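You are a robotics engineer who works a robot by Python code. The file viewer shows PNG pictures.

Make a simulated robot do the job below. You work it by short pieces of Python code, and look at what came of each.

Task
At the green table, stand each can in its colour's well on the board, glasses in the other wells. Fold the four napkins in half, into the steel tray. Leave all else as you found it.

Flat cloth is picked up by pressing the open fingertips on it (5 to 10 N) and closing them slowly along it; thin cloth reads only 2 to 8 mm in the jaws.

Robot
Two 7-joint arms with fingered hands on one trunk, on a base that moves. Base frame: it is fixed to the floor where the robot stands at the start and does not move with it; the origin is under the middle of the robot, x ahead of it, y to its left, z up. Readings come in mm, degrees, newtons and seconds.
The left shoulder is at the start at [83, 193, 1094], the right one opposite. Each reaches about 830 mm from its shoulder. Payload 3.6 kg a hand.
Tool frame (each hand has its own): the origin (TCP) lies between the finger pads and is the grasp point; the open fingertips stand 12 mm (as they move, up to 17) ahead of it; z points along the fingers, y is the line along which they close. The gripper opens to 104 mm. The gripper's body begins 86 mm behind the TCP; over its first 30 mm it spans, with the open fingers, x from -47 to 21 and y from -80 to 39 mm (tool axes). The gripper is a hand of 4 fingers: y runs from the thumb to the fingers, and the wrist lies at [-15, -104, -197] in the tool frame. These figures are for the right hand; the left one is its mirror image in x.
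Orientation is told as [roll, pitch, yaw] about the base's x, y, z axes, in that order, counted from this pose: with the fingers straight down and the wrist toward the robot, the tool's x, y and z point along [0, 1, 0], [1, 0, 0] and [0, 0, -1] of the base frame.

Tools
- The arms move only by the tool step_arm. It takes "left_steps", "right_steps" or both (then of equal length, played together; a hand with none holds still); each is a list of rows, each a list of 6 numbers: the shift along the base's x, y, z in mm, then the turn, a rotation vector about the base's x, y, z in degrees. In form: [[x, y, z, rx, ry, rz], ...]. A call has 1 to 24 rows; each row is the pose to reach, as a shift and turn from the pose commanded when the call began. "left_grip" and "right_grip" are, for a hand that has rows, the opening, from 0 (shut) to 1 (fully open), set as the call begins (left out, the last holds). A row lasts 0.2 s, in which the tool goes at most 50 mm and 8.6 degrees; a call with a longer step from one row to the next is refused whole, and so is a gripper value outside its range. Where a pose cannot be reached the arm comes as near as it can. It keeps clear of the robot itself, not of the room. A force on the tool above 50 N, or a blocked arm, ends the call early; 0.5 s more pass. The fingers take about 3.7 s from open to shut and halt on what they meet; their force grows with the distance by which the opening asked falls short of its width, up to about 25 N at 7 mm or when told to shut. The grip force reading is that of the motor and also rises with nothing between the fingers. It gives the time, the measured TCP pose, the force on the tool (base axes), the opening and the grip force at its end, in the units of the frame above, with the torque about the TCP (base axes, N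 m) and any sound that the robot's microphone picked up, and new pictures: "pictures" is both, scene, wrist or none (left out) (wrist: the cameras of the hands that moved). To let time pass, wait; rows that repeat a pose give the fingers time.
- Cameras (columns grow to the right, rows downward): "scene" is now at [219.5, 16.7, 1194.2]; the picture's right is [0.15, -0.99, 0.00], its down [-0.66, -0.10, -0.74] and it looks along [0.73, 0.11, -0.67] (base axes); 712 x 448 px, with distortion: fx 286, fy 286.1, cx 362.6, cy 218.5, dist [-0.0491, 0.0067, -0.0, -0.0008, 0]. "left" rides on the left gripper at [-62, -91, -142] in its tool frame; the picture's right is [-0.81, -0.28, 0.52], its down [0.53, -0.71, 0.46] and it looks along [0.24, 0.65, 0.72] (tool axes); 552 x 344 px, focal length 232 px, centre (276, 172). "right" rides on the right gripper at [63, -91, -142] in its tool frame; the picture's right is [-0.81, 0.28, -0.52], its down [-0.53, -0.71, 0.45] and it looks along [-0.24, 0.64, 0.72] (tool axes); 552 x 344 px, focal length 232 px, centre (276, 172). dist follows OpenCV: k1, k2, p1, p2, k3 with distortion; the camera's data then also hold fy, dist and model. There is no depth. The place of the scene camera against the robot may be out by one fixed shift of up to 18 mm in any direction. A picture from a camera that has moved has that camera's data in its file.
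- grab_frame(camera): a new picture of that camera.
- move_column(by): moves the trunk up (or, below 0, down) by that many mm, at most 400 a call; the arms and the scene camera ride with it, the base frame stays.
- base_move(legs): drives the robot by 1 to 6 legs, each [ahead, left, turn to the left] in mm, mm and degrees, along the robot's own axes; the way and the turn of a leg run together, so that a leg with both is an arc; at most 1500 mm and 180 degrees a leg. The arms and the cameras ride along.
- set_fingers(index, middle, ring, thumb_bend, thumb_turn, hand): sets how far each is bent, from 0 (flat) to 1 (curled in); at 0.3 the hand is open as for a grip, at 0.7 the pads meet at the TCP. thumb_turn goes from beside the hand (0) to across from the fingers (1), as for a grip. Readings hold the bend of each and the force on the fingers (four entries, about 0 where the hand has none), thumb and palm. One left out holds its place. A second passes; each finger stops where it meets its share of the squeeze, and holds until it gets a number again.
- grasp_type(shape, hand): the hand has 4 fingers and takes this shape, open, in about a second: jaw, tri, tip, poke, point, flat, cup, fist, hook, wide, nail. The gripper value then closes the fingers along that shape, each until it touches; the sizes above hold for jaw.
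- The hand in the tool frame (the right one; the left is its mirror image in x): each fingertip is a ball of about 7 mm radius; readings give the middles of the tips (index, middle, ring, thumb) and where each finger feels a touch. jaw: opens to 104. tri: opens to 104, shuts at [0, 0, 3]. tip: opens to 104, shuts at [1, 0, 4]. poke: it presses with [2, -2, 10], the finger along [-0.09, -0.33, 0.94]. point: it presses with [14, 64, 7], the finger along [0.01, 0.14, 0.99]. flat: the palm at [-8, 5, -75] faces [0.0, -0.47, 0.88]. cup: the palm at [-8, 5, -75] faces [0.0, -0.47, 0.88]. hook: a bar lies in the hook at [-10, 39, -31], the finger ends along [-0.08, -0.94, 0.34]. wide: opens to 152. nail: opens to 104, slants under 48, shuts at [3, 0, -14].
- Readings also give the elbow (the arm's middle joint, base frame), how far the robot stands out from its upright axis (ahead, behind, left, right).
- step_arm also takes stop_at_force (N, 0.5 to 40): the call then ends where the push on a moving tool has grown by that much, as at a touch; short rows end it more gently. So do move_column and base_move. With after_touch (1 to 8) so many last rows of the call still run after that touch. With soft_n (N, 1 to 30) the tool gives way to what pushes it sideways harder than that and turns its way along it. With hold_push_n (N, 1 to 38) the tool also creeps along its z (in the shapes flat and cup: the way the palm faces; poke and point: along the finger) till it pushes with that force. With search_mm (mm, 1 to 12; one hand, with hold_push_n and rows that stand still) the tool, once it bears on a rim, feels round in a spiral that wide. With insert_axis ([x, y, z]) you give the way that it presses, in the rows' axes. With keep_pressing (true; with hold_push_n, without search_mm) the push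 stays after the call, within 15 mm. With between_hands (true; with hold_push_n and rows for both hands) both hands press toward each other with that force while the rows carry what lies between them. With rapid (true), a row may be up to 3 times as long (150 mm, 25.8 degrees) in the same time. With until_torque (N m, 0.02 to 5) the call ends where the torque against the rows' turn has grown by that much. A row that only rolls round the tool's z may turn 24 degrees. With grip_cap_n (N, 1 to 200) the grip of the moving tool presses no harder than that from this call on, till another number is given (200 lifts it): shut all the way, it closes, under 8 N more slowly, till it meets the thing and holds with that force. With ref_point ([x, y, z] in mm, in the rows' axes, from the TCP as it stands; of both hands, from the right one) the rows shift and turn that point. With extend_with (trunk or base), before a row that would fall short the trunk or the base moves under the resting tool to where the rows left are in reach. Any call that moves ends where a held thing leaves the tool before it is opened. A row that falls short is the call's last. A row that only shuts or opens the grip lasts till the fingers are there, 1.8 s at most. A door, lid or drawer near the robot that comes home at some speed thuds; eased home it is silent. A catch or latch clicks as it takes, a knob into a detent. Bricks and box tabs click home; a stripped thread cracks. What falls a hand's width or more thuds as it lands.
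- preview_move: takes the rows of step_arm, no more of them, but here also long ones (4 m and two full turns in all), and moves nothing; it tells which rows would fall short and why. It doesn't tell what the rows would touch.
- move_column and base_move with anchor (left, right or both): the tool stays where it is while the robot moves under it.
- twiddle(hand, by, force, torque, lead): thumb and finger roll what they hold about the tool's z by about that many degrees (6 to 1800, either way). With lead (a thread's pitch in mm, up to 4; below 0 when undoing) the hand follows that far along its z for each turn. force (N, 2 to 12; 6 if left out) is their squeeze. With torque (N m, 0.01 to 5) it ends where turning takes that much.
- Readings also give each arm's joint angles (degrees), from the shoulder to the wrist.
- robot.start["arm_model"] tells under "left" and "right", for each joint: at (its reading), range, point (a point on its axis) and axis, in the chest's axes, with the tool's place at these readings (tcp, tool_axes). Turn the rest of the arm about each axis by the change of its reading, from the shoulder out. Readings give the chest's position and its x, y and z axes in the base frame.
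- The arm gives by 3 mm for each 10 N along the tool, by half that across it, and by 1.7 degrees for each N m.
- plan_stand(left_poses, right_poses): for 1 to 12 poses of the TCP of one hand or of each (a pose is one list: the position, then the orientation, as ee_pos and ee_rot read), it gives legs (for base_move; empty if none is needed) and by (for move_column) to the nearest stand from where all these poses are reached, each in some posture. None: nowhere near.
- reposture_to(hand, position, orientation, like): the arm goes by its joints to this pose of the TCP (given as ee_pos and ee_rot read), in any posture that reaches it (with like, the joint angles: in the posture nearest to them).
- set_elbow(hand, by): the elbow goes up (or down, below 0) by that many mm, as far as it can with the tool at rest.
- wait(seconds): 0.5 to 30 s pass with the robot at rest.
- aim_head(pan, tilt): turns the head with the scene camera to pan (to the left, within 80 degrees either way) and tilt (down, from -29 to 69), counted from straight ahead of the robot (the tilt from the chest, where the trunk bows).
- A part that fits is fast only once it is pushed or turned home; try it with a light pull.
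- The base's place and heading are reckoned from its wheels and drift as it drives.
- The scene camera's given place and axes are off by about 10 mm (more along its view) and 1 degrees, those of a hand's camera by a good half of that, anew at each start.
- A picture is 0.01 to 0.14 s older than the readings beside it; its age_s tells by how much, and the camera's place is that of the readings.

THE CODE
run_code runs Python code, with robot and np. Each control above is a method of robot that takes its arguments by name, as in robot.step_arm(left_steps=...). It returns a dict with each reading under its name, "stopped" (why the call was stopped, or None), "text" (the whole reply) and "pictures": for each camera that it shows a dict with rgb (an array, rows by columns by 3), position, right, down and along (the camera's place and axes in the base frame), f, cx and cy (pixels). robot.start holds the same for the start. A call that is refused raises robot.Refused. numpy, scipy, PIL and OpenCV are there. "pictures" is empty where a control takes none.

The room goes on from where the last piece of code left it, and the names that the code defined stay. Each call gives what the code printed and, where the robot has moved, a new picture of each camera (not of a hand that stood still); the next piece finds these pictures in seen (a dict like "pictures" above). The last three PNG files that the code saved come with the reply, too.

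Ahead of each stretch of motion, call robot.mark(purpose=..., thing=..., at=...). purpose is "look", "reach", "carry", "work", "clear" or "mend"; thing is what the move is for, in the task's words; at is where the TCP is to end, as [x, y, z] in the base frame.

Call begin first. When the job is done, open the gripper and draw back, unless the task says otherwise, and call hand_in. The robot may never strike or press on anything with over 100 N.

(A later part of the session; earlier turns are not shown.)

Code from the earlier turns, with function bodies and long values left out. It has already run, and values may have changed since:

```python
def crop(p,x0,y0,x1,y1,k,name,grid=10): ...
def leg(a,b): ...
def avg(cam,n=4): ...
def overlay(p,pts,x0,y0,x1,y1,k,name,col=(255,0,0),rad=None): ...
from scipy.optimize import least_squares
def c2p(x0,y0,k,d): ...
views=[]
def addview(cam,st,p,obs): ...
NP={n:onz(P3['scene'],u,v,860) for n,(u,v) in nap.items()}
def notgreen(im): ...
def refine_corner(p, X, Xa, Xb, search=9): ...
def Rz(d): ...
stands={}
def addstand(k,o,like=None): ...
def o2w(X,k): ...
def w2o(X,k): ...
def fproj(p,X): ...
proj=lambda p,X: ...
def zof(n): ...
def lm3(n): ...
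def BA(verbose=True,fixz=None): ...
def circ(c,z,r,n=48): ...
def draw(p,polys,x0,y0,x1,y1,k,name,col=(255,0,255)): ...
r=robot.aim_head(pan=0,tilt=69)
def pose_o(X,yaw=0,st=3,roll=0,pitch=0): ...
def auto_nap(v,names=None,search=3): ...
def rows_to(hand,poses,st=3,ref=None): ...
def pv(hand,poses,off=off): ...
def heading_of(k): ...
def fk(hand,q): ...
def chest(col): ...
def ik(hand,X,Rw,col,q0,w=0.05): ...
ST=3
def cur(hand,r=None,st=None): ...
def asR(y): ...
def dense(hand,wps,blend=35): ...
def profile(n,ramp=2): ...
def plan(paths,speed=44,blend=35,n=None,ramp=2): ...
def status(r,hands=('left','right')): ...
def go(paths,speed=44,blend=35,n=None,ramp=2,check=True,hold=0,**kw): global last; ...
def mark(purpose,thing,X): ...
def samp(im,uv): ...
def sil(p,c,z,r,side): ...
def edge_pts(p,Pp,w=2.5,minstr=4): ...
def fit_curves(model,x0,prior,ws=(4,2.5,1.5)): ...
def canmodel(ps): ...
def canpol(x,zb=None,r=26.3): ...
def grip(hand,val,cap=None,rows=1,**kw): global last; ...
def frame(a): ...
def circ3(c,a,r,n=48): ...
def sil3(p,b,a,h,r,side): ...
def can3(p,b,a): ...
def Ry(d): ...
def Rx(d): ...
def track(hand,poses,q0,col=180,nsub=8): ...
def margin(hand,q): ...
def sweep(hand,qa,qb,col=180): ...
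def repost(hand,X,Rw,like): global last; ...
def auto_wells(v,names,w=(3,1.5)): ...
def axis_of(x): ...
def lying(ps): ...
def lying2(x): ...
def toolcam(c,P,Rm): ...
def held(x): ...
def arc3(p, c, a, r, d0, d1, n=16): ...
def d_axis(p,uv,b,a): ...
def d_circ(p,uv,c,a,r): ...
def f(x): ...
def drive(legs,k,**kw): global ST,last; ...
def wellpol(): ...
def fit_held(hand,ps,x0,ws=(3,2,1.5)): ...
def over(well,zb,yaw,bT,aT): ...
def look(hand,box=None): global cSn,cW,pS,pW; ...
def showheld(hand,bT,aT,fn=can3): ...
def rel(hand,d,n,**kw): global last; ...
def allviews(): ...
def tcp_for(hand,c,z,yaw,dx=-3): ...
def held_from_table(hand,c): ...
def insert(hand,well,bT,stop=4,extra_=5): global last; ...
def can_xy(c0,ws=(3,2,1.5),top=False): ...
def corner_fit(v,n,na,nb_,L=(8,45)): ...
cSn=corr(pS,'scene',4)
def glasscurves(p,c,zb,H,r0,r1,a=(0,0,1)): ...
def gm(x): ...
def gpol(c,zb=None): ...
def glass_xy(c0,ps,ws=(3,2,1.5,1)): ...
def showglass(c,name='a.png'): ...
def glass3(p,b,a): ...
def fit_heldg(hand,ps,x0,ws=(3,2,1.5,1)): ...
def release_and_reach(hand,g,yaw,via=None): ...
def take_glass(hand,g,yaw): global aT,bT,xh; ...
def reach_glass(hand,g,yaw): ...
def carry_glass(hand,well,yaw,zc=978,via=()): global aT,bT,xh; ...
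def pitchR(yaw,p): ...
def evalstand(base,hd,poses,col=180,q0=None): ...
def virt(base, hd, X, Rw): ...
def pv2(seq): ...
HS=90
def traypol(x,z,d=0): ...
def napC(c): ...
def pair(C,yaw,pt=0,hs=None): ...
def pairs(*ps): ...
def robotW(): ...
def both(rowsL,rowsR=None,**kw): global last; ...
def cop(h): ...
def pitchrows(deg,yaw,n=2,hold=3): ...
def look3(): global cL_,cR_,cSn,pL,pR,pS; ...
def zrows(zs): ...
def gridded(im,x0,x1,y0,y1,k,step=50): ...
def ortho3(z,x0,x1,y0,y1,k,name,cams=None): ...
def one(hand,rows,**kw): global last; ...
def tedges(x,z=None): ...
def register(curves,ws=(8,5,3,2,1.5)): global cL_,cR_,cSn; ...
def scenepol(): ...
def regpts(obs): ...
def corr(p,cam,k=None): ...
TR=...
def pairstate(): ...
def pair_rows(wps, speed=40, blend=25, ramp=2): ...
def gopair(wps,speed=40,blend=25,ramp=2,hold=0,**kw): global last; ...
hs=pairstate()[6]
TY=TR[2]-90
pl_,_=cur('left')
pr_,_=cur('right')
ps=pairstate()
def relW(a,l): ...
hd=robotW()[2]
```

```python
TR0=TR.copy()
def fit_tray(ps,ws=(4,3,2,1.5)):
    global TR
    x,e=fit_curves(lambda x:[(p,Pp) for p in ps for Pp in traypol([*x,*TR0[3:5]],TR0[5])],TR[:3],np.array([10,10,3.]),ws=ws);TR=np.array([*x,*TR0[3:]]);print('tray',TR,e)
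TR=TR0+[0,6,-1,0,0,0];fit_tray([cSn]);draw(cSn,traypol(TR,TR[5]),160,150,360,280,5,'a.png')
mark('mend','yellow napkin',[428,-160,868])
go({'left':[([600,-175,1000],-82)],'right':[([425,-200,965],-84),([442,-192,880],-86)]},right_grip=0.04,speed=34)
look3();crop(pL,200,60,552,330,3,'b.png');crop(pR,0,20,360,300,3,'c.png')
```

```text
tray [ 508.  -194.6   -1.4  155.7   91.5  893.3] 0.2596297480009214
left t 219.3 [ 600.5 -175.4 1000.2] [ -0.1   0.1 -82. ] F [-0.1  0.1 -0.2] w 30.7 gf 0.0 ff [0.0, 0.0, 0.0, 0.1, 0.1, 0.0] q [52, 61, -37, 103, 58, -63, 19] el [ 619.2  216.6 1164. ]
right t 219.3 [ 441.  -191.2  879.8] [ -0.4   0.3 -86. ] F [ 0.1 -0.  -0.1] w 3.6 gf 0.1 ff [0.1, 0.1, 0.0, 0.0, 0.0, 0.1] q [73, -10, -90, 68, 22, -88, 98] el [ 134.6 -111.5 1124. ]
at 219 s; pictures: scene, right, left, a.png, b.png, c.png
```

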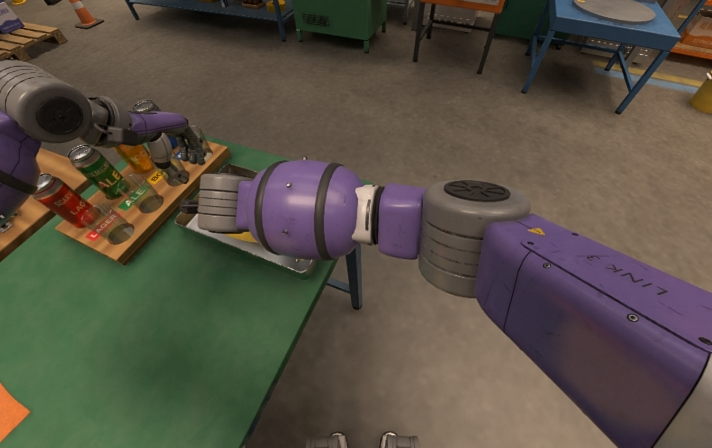

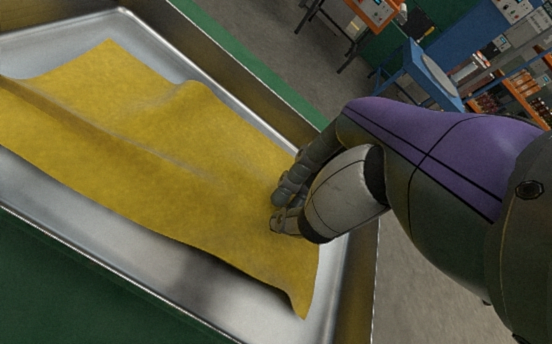

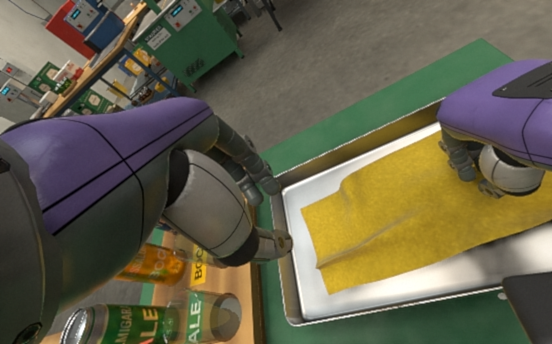

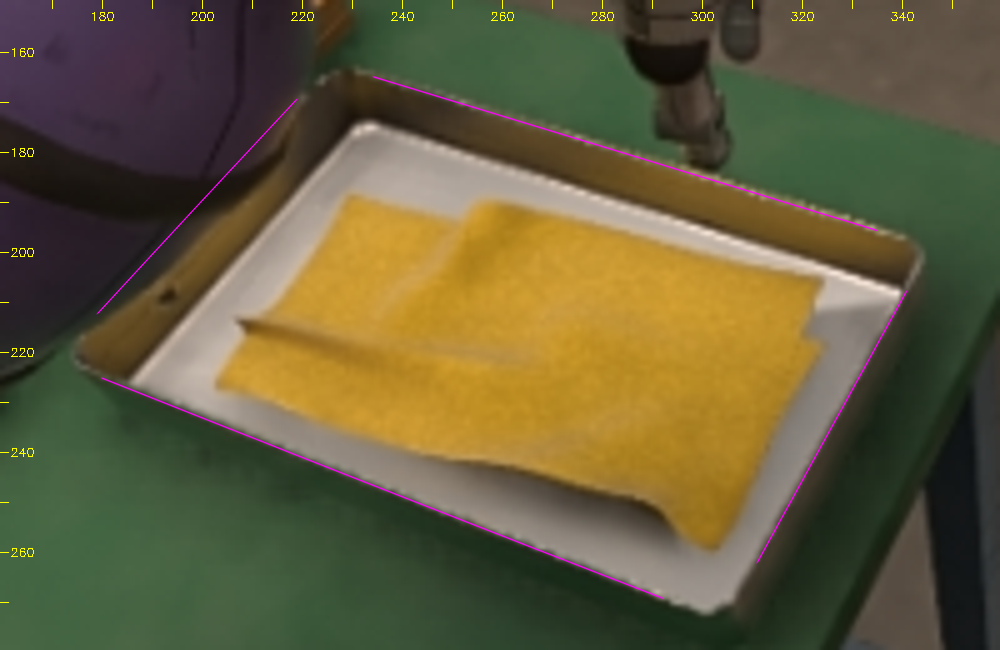

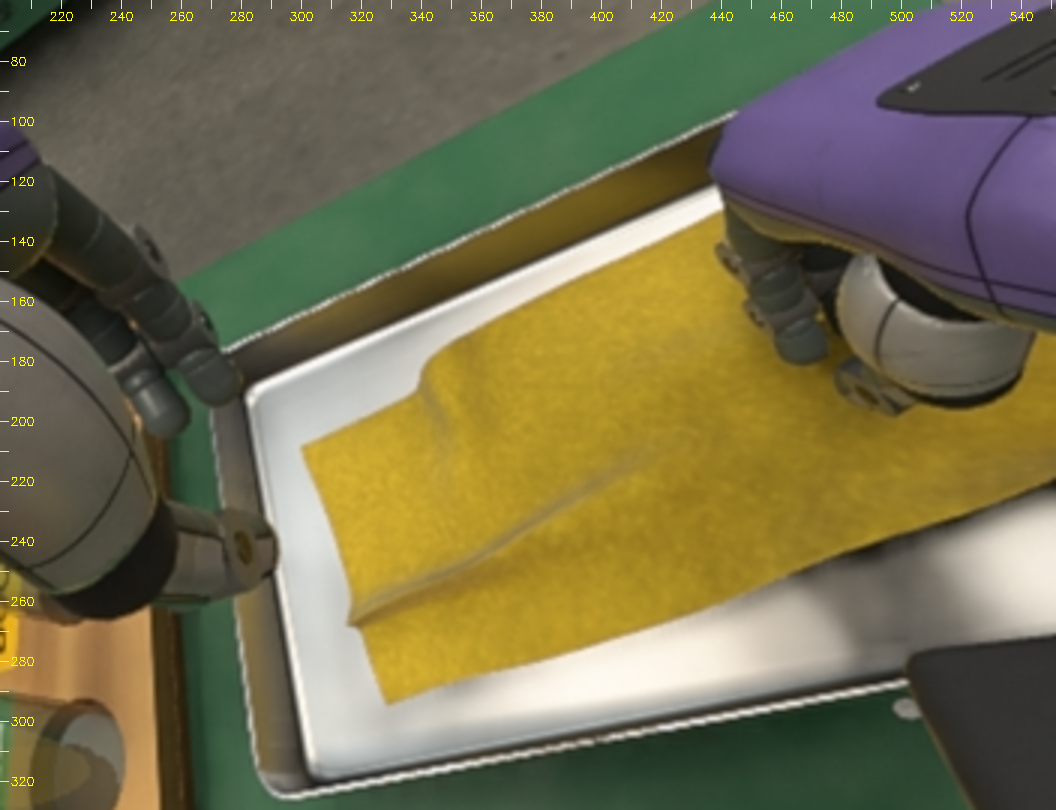

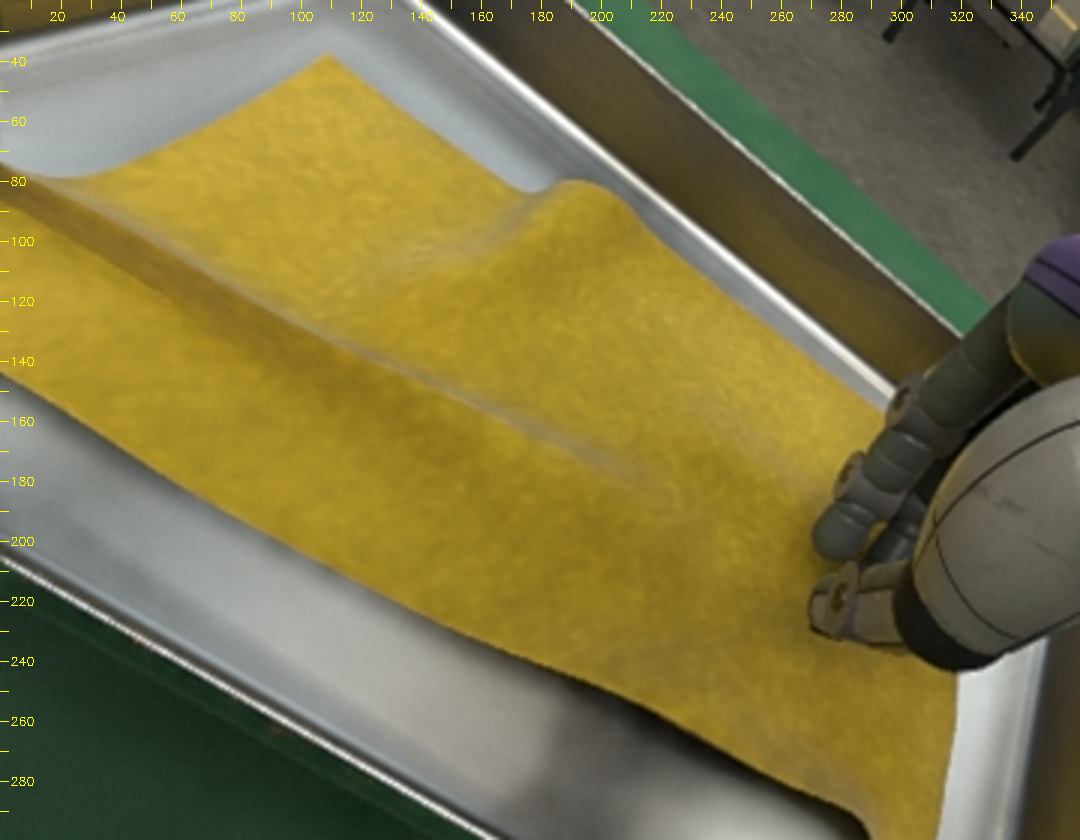

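```python
cR_a,cL_a=cR_,cL_
def wrows(ds): 
    Rb=Rz(stands[ST]['x'][2]);return [[*map(float,np.array(d,float)@Rb),0,0,0] for d in ds]
one('right',wrows([[0,0,-6],[0,0,-10],[0,0,-11],[0,0,-11],[0,0,-11],[0,0,-11]]),hold_push_n=2)
one('right',wrows([[-1.7,3.3,0],[-3.4,6.6,0],[-5,10,0],[-6.5,13,0]]),hold_push_n=2)
look3();ortho3(858,350,660,-300,-100,2,'a.png',cams=(cL_a,cL_,cR_a,cR_))
```

```text
right t 220.9 [ 441.2 -192.2  867.3] [ -0.3   0.2 -86. ] F [-0.5 -0.3  2.4] w 5.0 gf 0.1 ff [0.0, 0.1, 0.0, 0.0, 0.0, 0.0] q [72, -10, -90, 65, 22, -87, 98] el [ 136.2 -106.8 1119. ]
[[5.7, 8.8, 3.8], [-11.3, 9.1, 3.9], [-27.9, 8.5, 0.2], [0.0, -9.5, 3.2]] ('Fz 2.4', 'cop y 1 x 6')
right t 222.2 [ 435.  -179.1  867.9] [ -0.2   0.1 -86. ] F [ 0.1 -0.6  2.6] w 0.7 gf 0.0 ff [0.0, 0.0, 0.1, 0.0, 0.1, 0.0] q [71, -9, -90, 70, 21, -89, 100] el [ 129.5 -107.8 1114. ]
[[6.2, 8.9, 4.5], [-11.3, 9.1, 3.9], [-27.9, 8.5, 0.2], [0.4, -9.2, 3.3]] ('Fz 2.6', 'cop y 12 x 15')
at 222 s; pictures: scene, right, a.png
```

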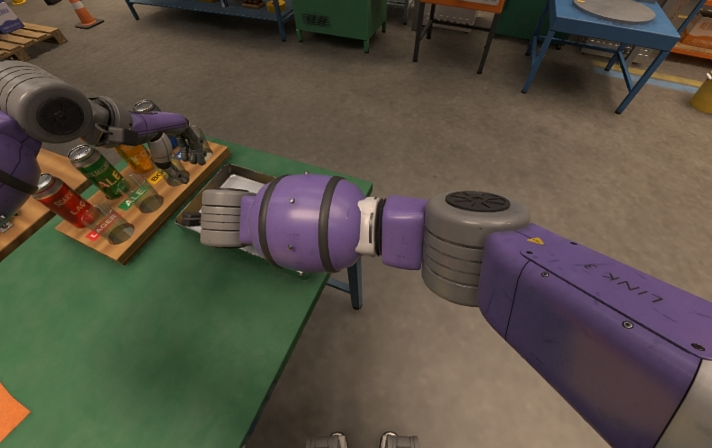

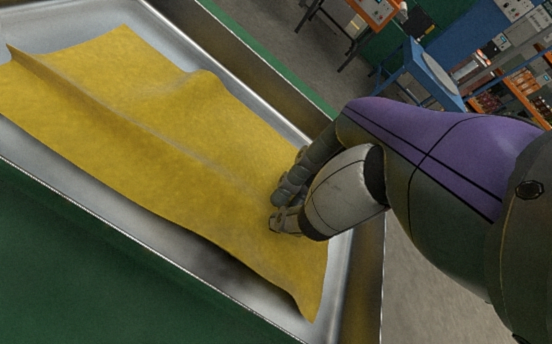

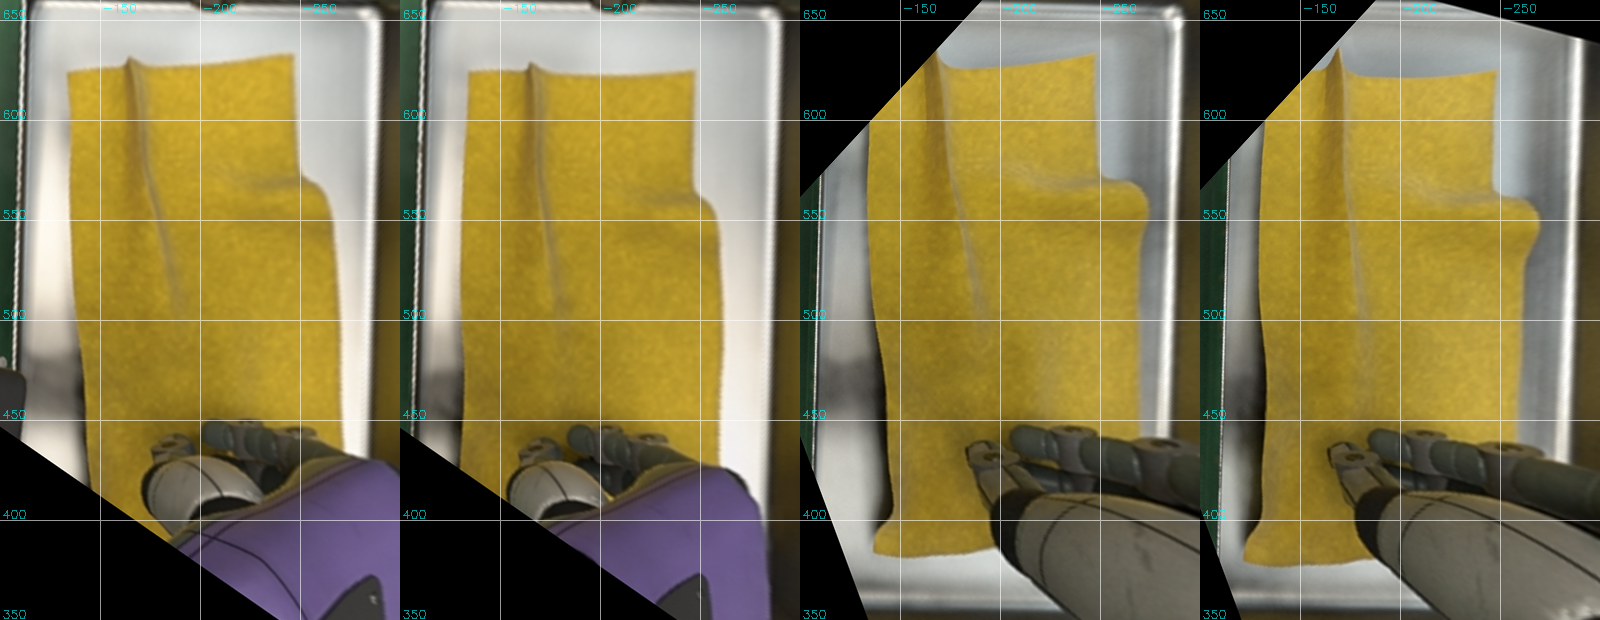

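```python
pr_,Rr_=cur('right');hd=robotW()[2];Pp=pair([*relW(560,0),1035],hd)
mark('clear','yellow napkin',Pp['right'][0])
go({'right':[(pr_+[0,0,70],Rr_),Pp['right']],'left':[([560,-215,1020],-79),Pp['left']]},speed=38,blend=25)
look3();crop(pS,160,150,360,280,6,'b.png');ortho3(857,330,690,-330,-80,2,'a.png')
Cn,yw=napC('O');print(Cn,yw)
mark('reach','orange napkin',[Cn[0],Cn[1]-90,865])
drive([leg(robotW(),[183,Cn[1]+6,-2])],7)
def reg_nap(names,search=8):
    pS_=avg('scene');v=addview('scene',ST,pS_,{})
    for it in range(2):
        v['obs']={};auto_nap(v,names,search=search if it==0 else 3)
        def f(x):
            stands[ST]['x']=np.array(x);q=corr(pS_,'scene',ST);return (proj(q,[lm3(n) for n in v['obs']])-np.array(list(v['obs'].values()))).ravel()
        so=least_squares(f,stands[ST]['x'],loss='cauchy',f_scale=.7);f(so.x)
    views.pop();print(len(v['obs']),'shift',so.x-stands[ST]['x0'],'res',np.abs(so.fun).round(1),robotW())
reg_nap([n for n in NP if n[1]!='Y'])
```

```text
right t 224.9 [ 245.6 -360.  1033.8] [  0.1  -0.1 -69.8] F [ 0.1 -0.3 -0.4] w 3.6 gf 0.0 ff [0.0, 0.0, 0.0, 0.1, 0.1, 0.0] q [88, 35, -77, 99, 44, -78, 64] el [ -86. -199. 1211.]
left t 224.9 [ 415.  -297.8 1034.8] [ -0.2  -0.1 -69.9] F [ 0.   0.  -0.1] w 30.7 gf 0.0 ff [0.0, 0.0, 0.0, 0.0, 0.0, 0.0] q [69, 26, -50, 98, 30, -90, 48] el [ 523.5   43.4 1129. ]
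[803.4 365.2] -2.5461546949453577
robot in W [186.4 371.1] heading -3.2559921868004693
left t 228.6 [ 749.1  428.1 1035.1] [-0.2 -0.1 -3.8] F [-0.1 -0.2  0. ] w 30.7 gf 0.1 ff [0.0, 0.1, 0.1, 0.0, 0.1, 0.1] q [69, 26, -50, 98, 30, -90, 48] el [ 481.1  665.2 1128. ]
right t 228.6 [ 737.7  248.4 1033.6] [ 0.1 -0.1 -3.7] F [ 0.2  0.2 -0.4] w 3.6 gf 0.1 ff [0.0, 0.0, 0.0, 0.0, 0.0, 0.1] q [88, 35, -77, 99, 44, -78, 64] el [ 457.3    9.8 1210. ]
11 shift [ 0.1 -1.   1.8] res [0.  0.1 0.1 0.1 0.2 0.1 0.5 0.3 0.2 0.1 0.1 0.  0.1 0.1 0.1 0.  0.2 0.1 0.2 0.1 0.  0.1] [np.float64(186.58693479685647), np.float64(370.1238955649525), np.float64(-1.4196503806231249)]
at 229 s; pictures: scene, right, left, b.png, a.png
```

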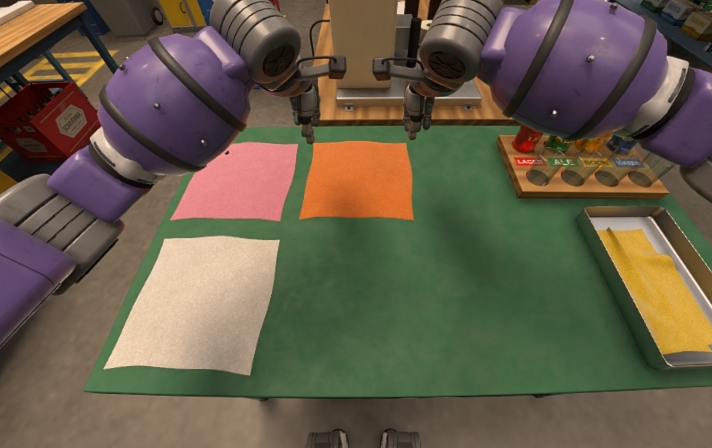

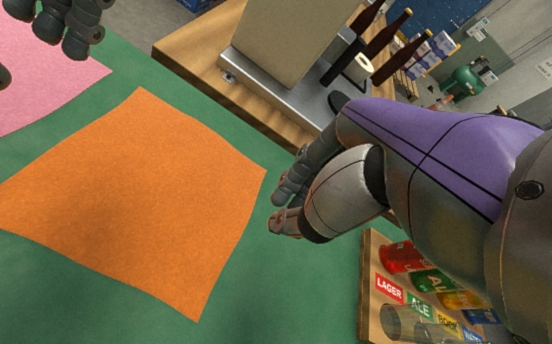

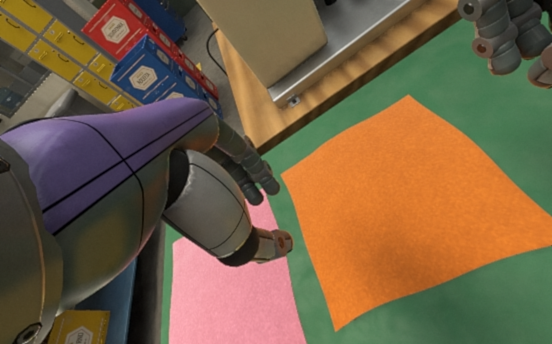

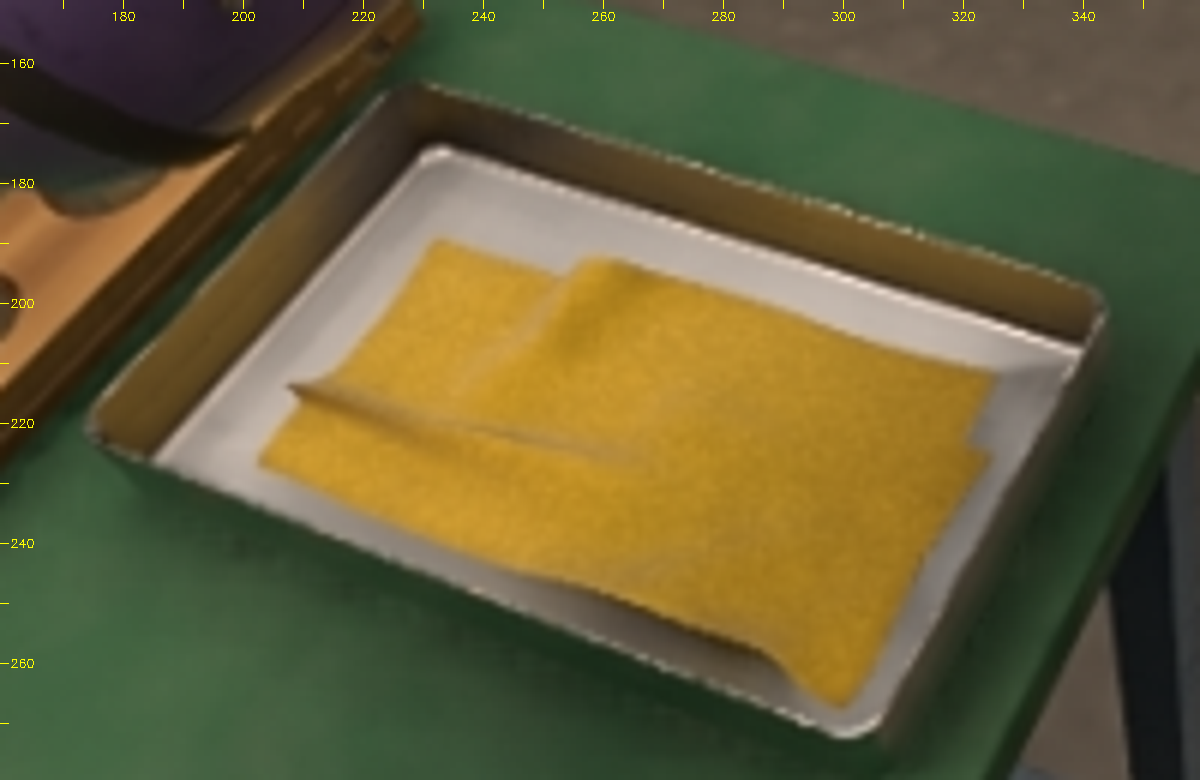

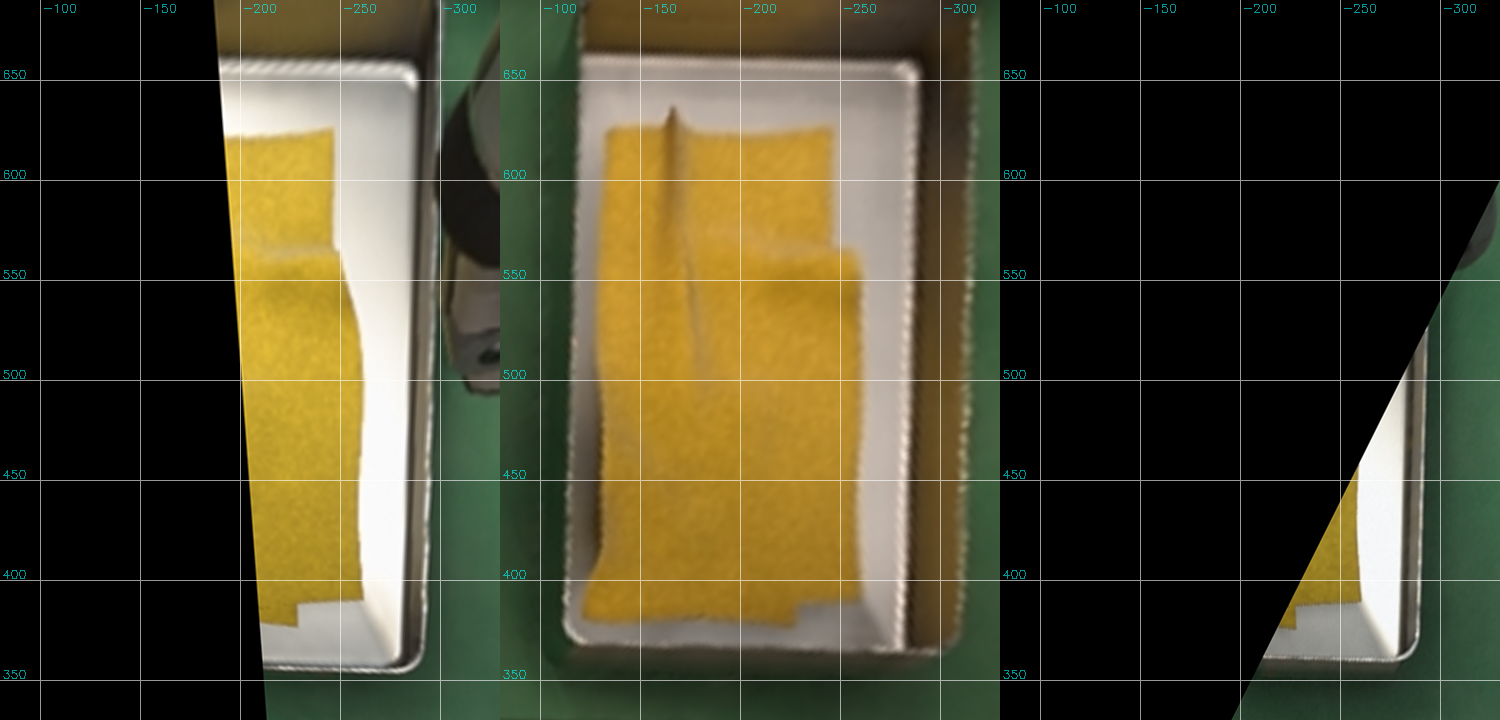

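```python
import inspect
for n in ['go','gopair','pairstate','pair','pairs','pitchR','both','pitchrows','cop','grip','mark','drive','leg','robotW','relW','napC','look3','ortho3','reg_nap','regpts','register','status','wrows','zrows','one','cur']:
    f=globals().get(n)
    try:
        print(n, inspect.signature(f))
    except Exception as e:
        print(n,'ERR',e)
print(robotW()); print(napC('O'),napC('W'),napC('P')); print(TR)
look3()
from PIL import Image
Image.fromarray(pS['rgb']).resize((1424,896),Image.LANCZOS).save('s.png')
status()
```

```text
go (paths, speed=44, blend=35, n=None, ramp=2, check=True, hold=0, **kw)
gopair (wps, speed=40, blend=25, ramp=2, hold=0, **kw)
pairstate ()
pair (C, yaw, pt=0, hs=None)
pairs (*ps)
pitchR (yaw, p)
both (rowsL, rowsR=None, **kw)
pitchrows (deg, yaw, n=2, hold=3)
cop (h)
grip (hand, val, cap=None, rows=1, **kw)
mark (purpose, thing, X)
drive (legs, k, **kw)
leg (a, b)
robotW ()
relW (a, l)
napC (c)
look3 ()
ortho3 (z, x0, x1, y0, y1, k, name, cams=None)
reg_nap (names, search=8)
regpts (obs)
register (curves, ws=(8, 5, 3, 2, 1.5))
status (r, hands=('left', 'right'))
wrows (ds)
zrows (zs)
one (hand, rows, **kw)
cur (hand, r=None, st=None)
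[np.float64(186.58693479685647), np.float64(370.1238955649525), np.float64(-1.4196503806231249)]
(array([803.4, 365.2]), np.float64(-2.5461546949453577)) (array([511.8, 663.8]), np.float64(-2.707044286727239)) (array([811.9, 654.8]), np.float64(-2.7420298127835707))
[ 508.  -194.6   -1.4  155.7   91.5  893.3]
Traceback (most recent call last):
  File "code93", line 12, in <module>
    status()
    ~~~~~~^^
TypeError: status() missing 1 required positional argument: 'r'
at 229 s; pictures: s.png
```

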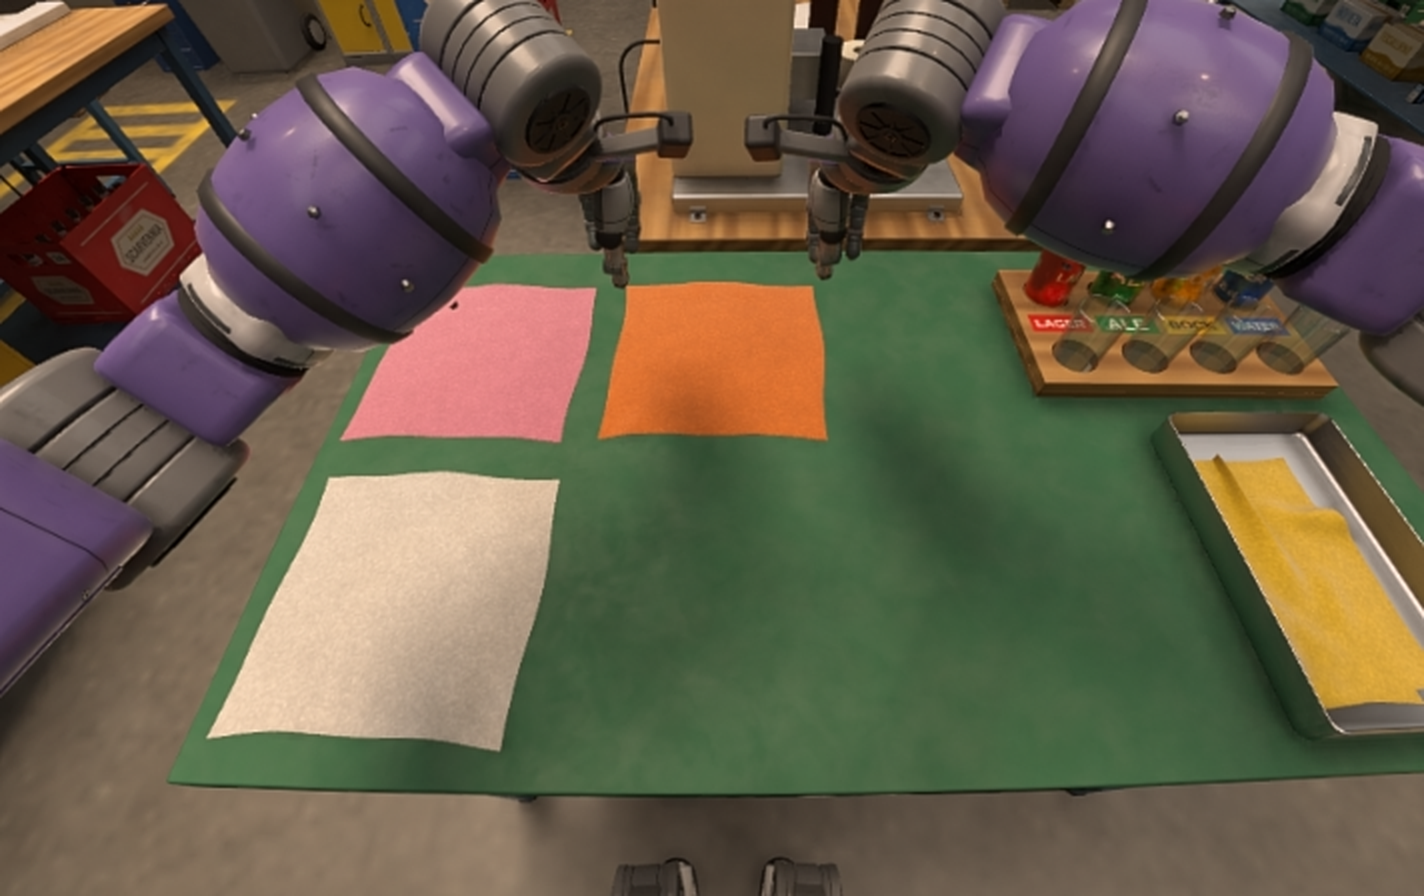

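```python
print({k:np.round(v,1).tolist() for k,v in NP.items()})
print(HS)
print(pair([803,365,868],-2.5,0))
print(pairstate())
ortho3(853,620,980,200,820,2,'o.png')
```

```text
{'nP_BL': [501.3, 267.8, 860.0], 'nP_BR': [746.3, 325.0, 860.0], 'nP_FR': [810.0, 72.0, 860.0], 'nP_FL': [566.6, 15.5, 860.0], 'nO_BL': [780.8, 340.5, 860.0], 'nO_BR': [1026.8, 399.6, 860.0], 'nO_FR': [1087.7, 147.2, 860.0], 'nO_FL': [843.9, 88.6, 860.0], 'nW_BL': [584.8, -30.9, 860.0], 'nW_BR': [827.6, 27.7, 860.0], 'nW_FR': [885.9, -218.7, 860.0], 'nY_BL': [860.7, 44.6, 860.0], 'nY_BR': [1105.4, 103.3, 860.0], 'nY_FR': [1164.6, -146.4, 860.0], 'nY_FL': [923.3, -204.3, 860.0], 'nW_FL': [602.3, -287.7, 860.0]}
90
{'left': (array([806.9, 454.9, 868. ]), array([[ 0.,  1.,  0.],
       [ 1., -0.,  0.],
       [ 0.,  0., -1.]])), 'right': (array([799.1, 275.1, 868. ]), array([[ 0.,  1.,  0.],
       [ 1., -0.,  0.],
       [ 0.,  0., -1.]]))}
[ 744.3  355.1 1034.3   -1.8    0.1    0.8   90. ]
at 229 s; pictures: none, as the robot has not moved
```

```python
import os,glob
print(sorted(glob.glob('*.png*'),key=os.path.getmtime)[-5:])
r=ortho3(853,620,980,200,820,2,'o2')
print(type(r))
print(sorted(glob.glob('*.png*'),key=os.path.getmtime)[-5:])
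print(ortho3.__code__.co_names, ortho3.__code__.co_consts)
```

```text
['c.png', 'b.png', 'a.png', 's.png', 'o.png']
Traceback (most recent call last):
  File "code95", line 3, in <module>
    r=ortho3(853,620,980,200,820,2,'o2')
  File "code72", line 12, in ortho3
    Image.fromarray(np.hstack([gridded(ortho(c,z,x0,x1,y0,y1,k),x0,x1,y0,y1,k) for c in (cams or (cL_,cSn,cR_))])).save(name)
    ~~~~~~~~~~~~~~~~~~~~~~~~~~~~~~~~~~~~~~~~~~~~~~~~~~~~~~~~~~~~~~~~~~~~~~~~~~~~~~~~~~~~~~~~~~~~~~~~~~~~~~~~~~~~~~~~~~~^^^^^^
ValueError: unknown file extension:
at 229 s; pictures: none, as the robot has not moved
```

```python
ortho3(853,640,960,200,540,1.5,'a.png')
print(Image.open('a.png').size, Image.open('o.png').size)
draw(cSn,scenepol(),0,100,712,448,2,'b.png')
```

```text
(1530, 480) (3720, 720)
at 229 s; pictures: a.png, b.png
```

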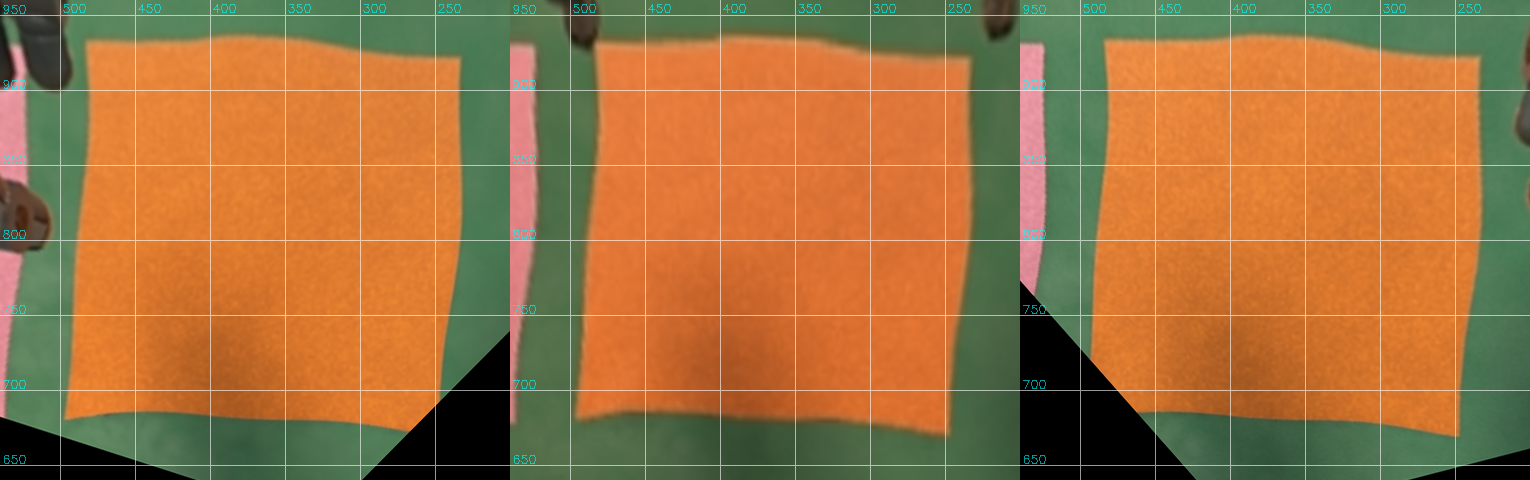

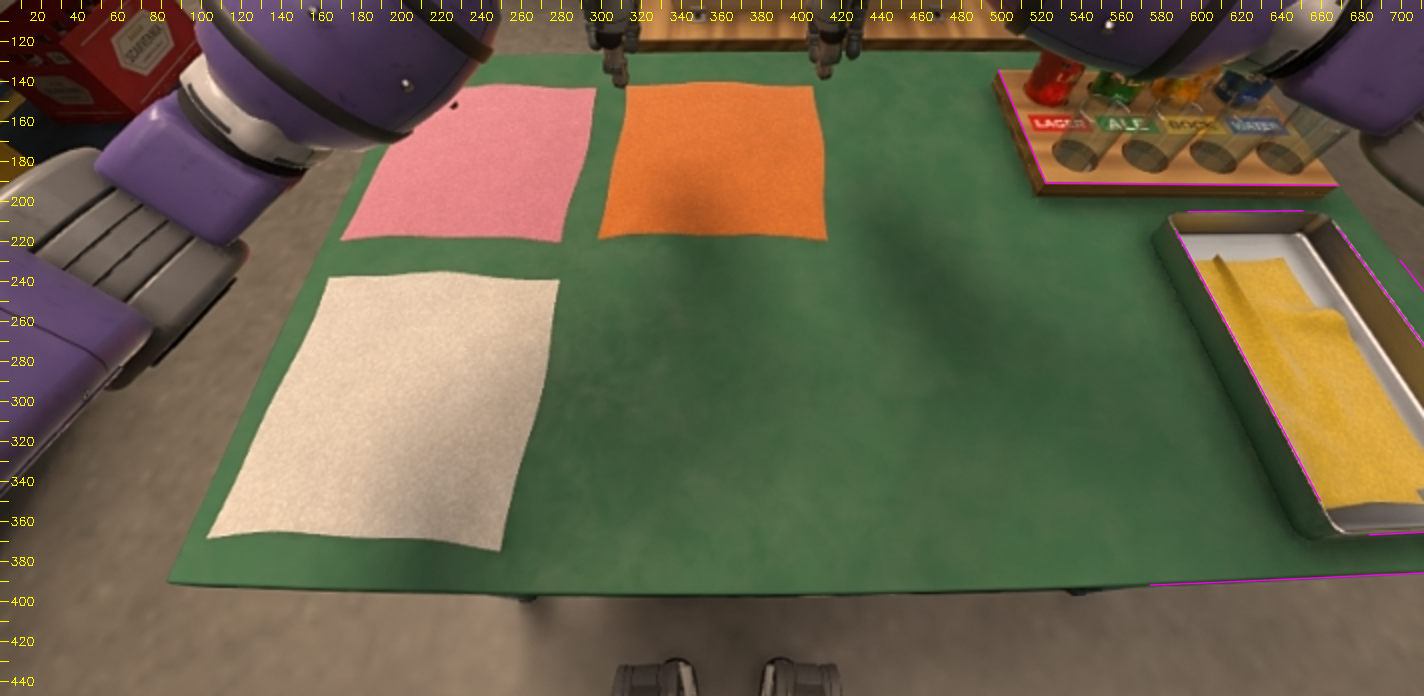

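```python
Cn=np.array([804,365.]); yw=-2.7; pt=-0.2
mark('reach','orange napkin',[*Cn,864])
r=go(pairs(pair([Cn[0]-8,Cn[1],960],yw),pair([*Cn,868],yw,pt)),left_grip=0.72,right_grip=0.72)
status(r)
print(pairstate())
```

```text
left t 230.3 [807.9 454.3 867.9] [-0.1  0.2 -3. ] F [-0.1 -0.3 -0.1] w 75.2 gf 0.1 ff [0.1, 0.1, 0.1, 0.1, 0.1, 0.2] q [63, 17, -53, 65, 23, -59, 40] el [ 460.8  627.7 1090. ]
right t 230.3 [799.7 275.3 867.8] [-0.   0.3 -2.8] F [-0.2  0.1 -0.4] w 73.3 gf 0.0 ff [0.0, 0.1, 0.0, 0.0, 0.0, 0.0] q [76, 20, -82, 65, 34, -55, 60] el [ 476.4   92.4 1141. ]
left t 230.3 [807.9 454.3 867.9] [-0.1  0.2 -3. ] F [-0.1 -0.3 -0.1] w 75.2 gf 0.1 ff [0.1, 0.1, 0.1, 0.1, 0.1, 0.2] q [63, 17, -53, 65, 23, -59, 40] el [ 460.8  627.7 1090. ]
right t 230.3 [799.7 275.3 867.8] [-0.   0.3 -2.8] F [-0.2  0.1 -0.4] w 73.3 gf 0.0 ff [0.0, 0.1, 0.0, 0.0, 0.0, 0.0] q [76, 20, -82, 65, 34, -55, 60] el [ 476.4   92.4 1141. ]
[803.8 364.8 867.8  -2.6  -0.3   0.1  89.6]
at 230 s; pictures: scene, right, left
```

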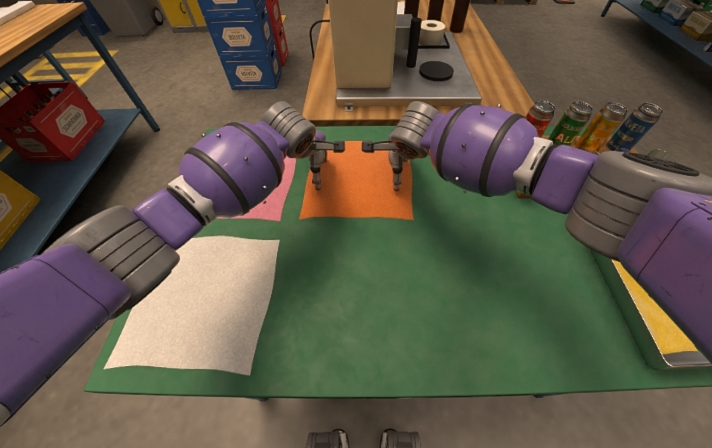

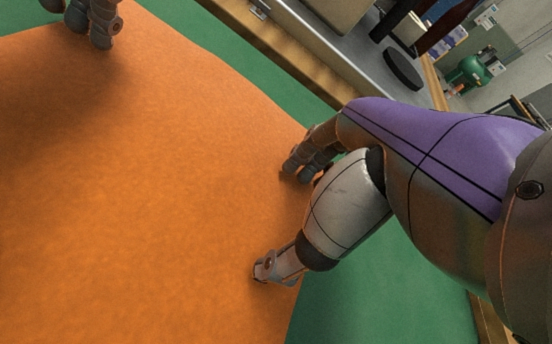

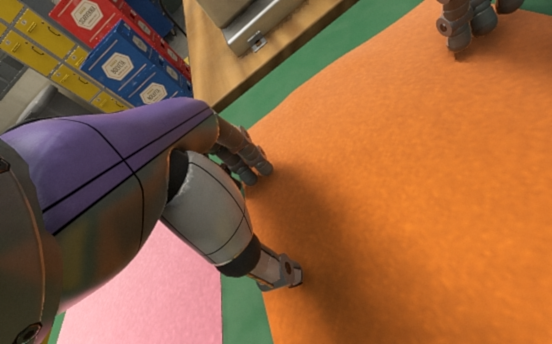

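```python
mark('work','orange napkin',[*Cn,862])
r=both([[0]*6]*5,hold_push_n=7)
for h in ('left','right'): print(h,cop(h))
print(pairstate())
```

```text
left t 231.7 [808.7 454.8 861.9] [-0.1 -0.4 -2.8] F [-0.3  1.1  8.2] w 74.9 gf 0.1 ff [0.0, 0.0, 0.1, 0.1, 0.0, 0.0] q [62, 17, -54, 63, 22, -57, 40] el [ 459.  625. 1089.]
right t 231.7 [800.2 275.  862.6] [ 0.  -0.4 -2.9] F [-0.9 -1.4  8.4] w 73.3 gf 0.1 ff [0.1, 0.0, 0.0, 0.1, 0.0, 0.0] q [75, 20, -82, 64, 33, -54, 61] el [ 475.    94.9 1138. ]
left [[-6.7, 43.9, 4.4], [11.2, 44.5, 2.9], [27.4, 45.0, 0.7], [0.1, -45.5, 2.6]]
right [[5.4, 43.8, 3.9], [-10.8, 43.9, 3.3], [-28.1, 45.1, -0.3], [0.8, -45.8, 3.1]]
left ('Fz 8.2', 'cop y 24 x 8')
right ('Fz 8.4', 'cop y 40 x -7')
[804.4 364.9 862.2  -2.7   0.4  -0.4  90. ]
at 232 s; pictures: scene, right, left
```

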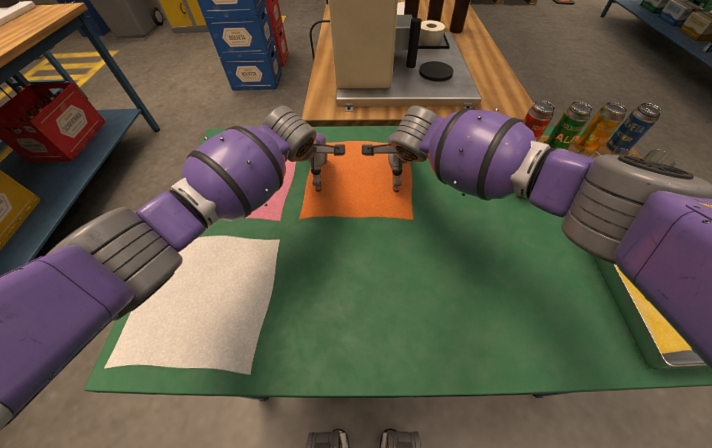

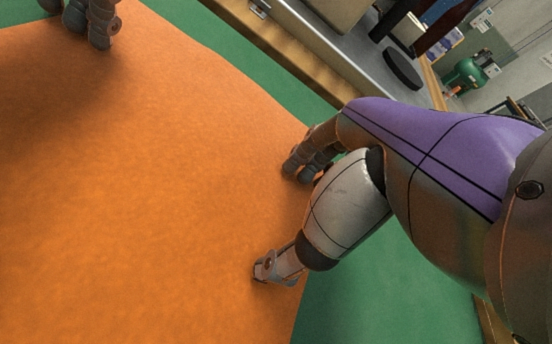

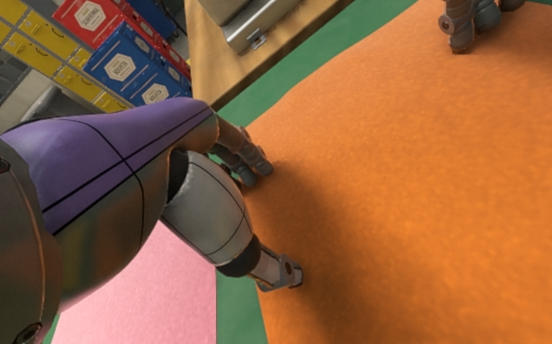

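```python
r=both(pitchrows(0.5,yw),pitchrows(0.85,yw),hold_push_n=7)
for h in ('left','right'): print(h,cop(h))
```

```text
left t 232.8 [808.3 455.2 862.6] [ 0.1 -1.1 -2.6] F [-1.7  0.7  5.8] w 75.2 gf 0.1 ff [0.0, 0.0, 0.1, 0.1, 0.0, 0.0] q [62, 17, -54, 64, 21, -58, 41] el [ 457.7  627.5 1087. ]
right t 232.8 [799.7 275.2 863.1] [-0.1 -0.9 -2.9] F [-0.9 -1.   7.6] w 73.3 gf 0.2 ff [0.0, 0.0, 0.1, 0.1, 0.0, 0.1] q [75, 20, -82, 64, 32, -54, 62] el [ 474.5   93.  1137. ]
left [[-6.7, 43.9, 4.4], [11.4, 44.0, 4.9], [27.4, 45.0, 0.7], [0.1, -45.5, 2.6]]
right [[5.4, 43.8, 3.9], [-11.4, 44.2, 4.9], [-28.1, 45.1, -0.3], [-0.6, -45.2, 2.9]]
left ('Fz 5.8', 'cop y 34 x 11')
right ('Fz 7.6', 'cop y 19 x -8')
at 233 s; pictures: scene
```

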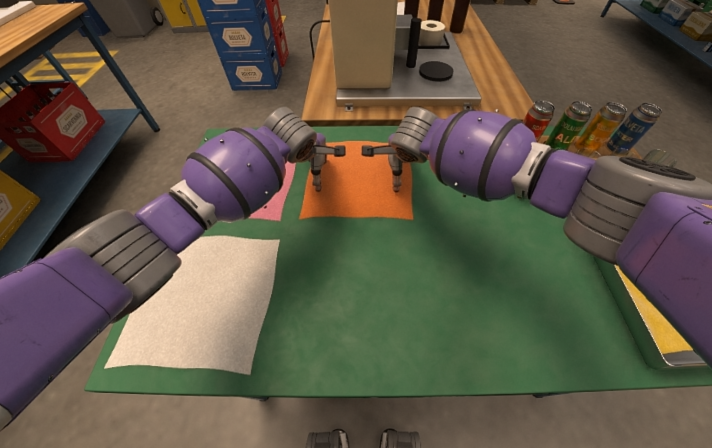

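```python
r=both(pitchrows(0.65,yw),pitchrows(0.45,yw),hold_push_n=8)
for h in ('left','right'): print(h,cop(h))
```

```text
left t 234.3 [808.5 454.5 862. ] [ 0.1 -0.9 -2.6] F [-1.   0.7  8. ] w 74.6 gf 0.2 ff [0.0, 0.0, 0.1, 0.0, 0.0, 0.0] q [62, 17, -54, 64, 21, -58, 41] el [ 458.4  626.3 1087. ]
right t 234.3 [800.1 275.6 863.1] [ 0.  -0.7 -2.9] F [ 1.1 -0.9  9.3] w 77.5 gf 0.5 ff [0.1, 0.0, 0.1, 0.0, 0.0, 0.1] q [75, 20, -82, 64, 32, -54, 61] el [ 474.7   93.9 1137. ]
left [[-6.7, 43.9, 4.4], [11.0, 44.3, 3.9], [27.4, 45.0, 0.7], [1.0, -45.4, 2.6]]
right [[5.4, 43.8, 3.9], [-11.3, 45.7, 3.9], [-28.1, 45.1, -0.3], [-1.0, -45.0, 4.3]]
left ('Fz 8.0', 'cop y -20 x 3')
right ('Fz 9.3', 'cop y -44 x -1')
at 234 s; pictures: scene, right
```

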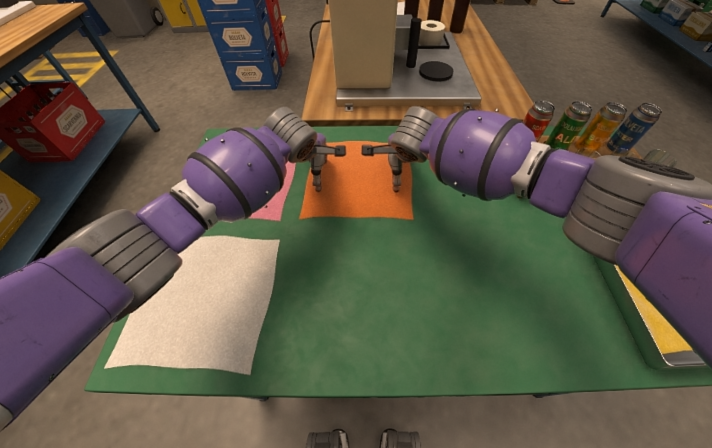

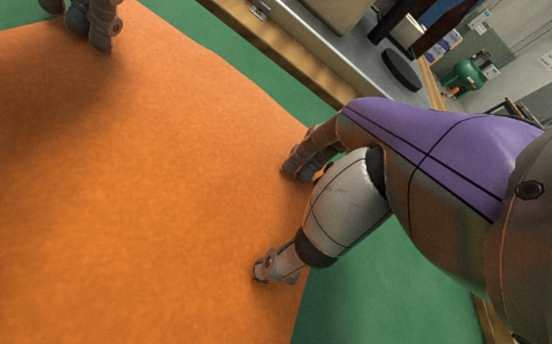

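```python
r=both(pitchrows(-0.22,yw,n=1,hold=13),pitchrows(-0.32,yw,n=1,hold=13),hold_push_n=8,left_grip=0,right_grip=0,grip_cap_n=7)
for h in ('left','right'): print(h,cop(h))
look3()
ortho3(853,640,960,200,540,1.5,'a.png')
```

```text
left t 237.7 [810.5 454.  862.5] [ 0.  -1.4 -2.7] F [ 2.4 -0.3  7. ] w 40.6 gf 6.3 ff [0.1, 0.0, 0.0, 0.0, 0.0, 0.1] q [62, 17, -53, 64, 21, -57, 41] el [ 458.4  626.3 1087. ]
right t 237.7 [798.2 276.7 862.8] [ 0.2 -0.4 -2.7] F [-4.6  0.2  8.6] w 28.7 gf 6.8 ff [0.1, 0.1, 0.1, 0.0, 0.8, 0.0] q [75, 20, -81, 64, 33, -54, 61] el [ 474.5   93.  1137. ]
  | right_touch: [-, -, -, [3.0, -26.3, 11.5]]
left [[-6.3, 19.0, 4.4], [10.5, 17.9, 4.0], [27.7, 0.5, -0.1], [0.0, -43.2, 2.5]]
right [[6.1, 15.1, 2.8], [-10.9, 20.3, 2.5], [-27.2, 16.5, 0.8], [0.5, -22.1, 2.4]]
left ('Fz 6.9', 'cop y 2 x 6')
right ('Fz 8.6', 'cop y -31 x 1')
at 240 s; pictures: scene, right, left, a.png
```

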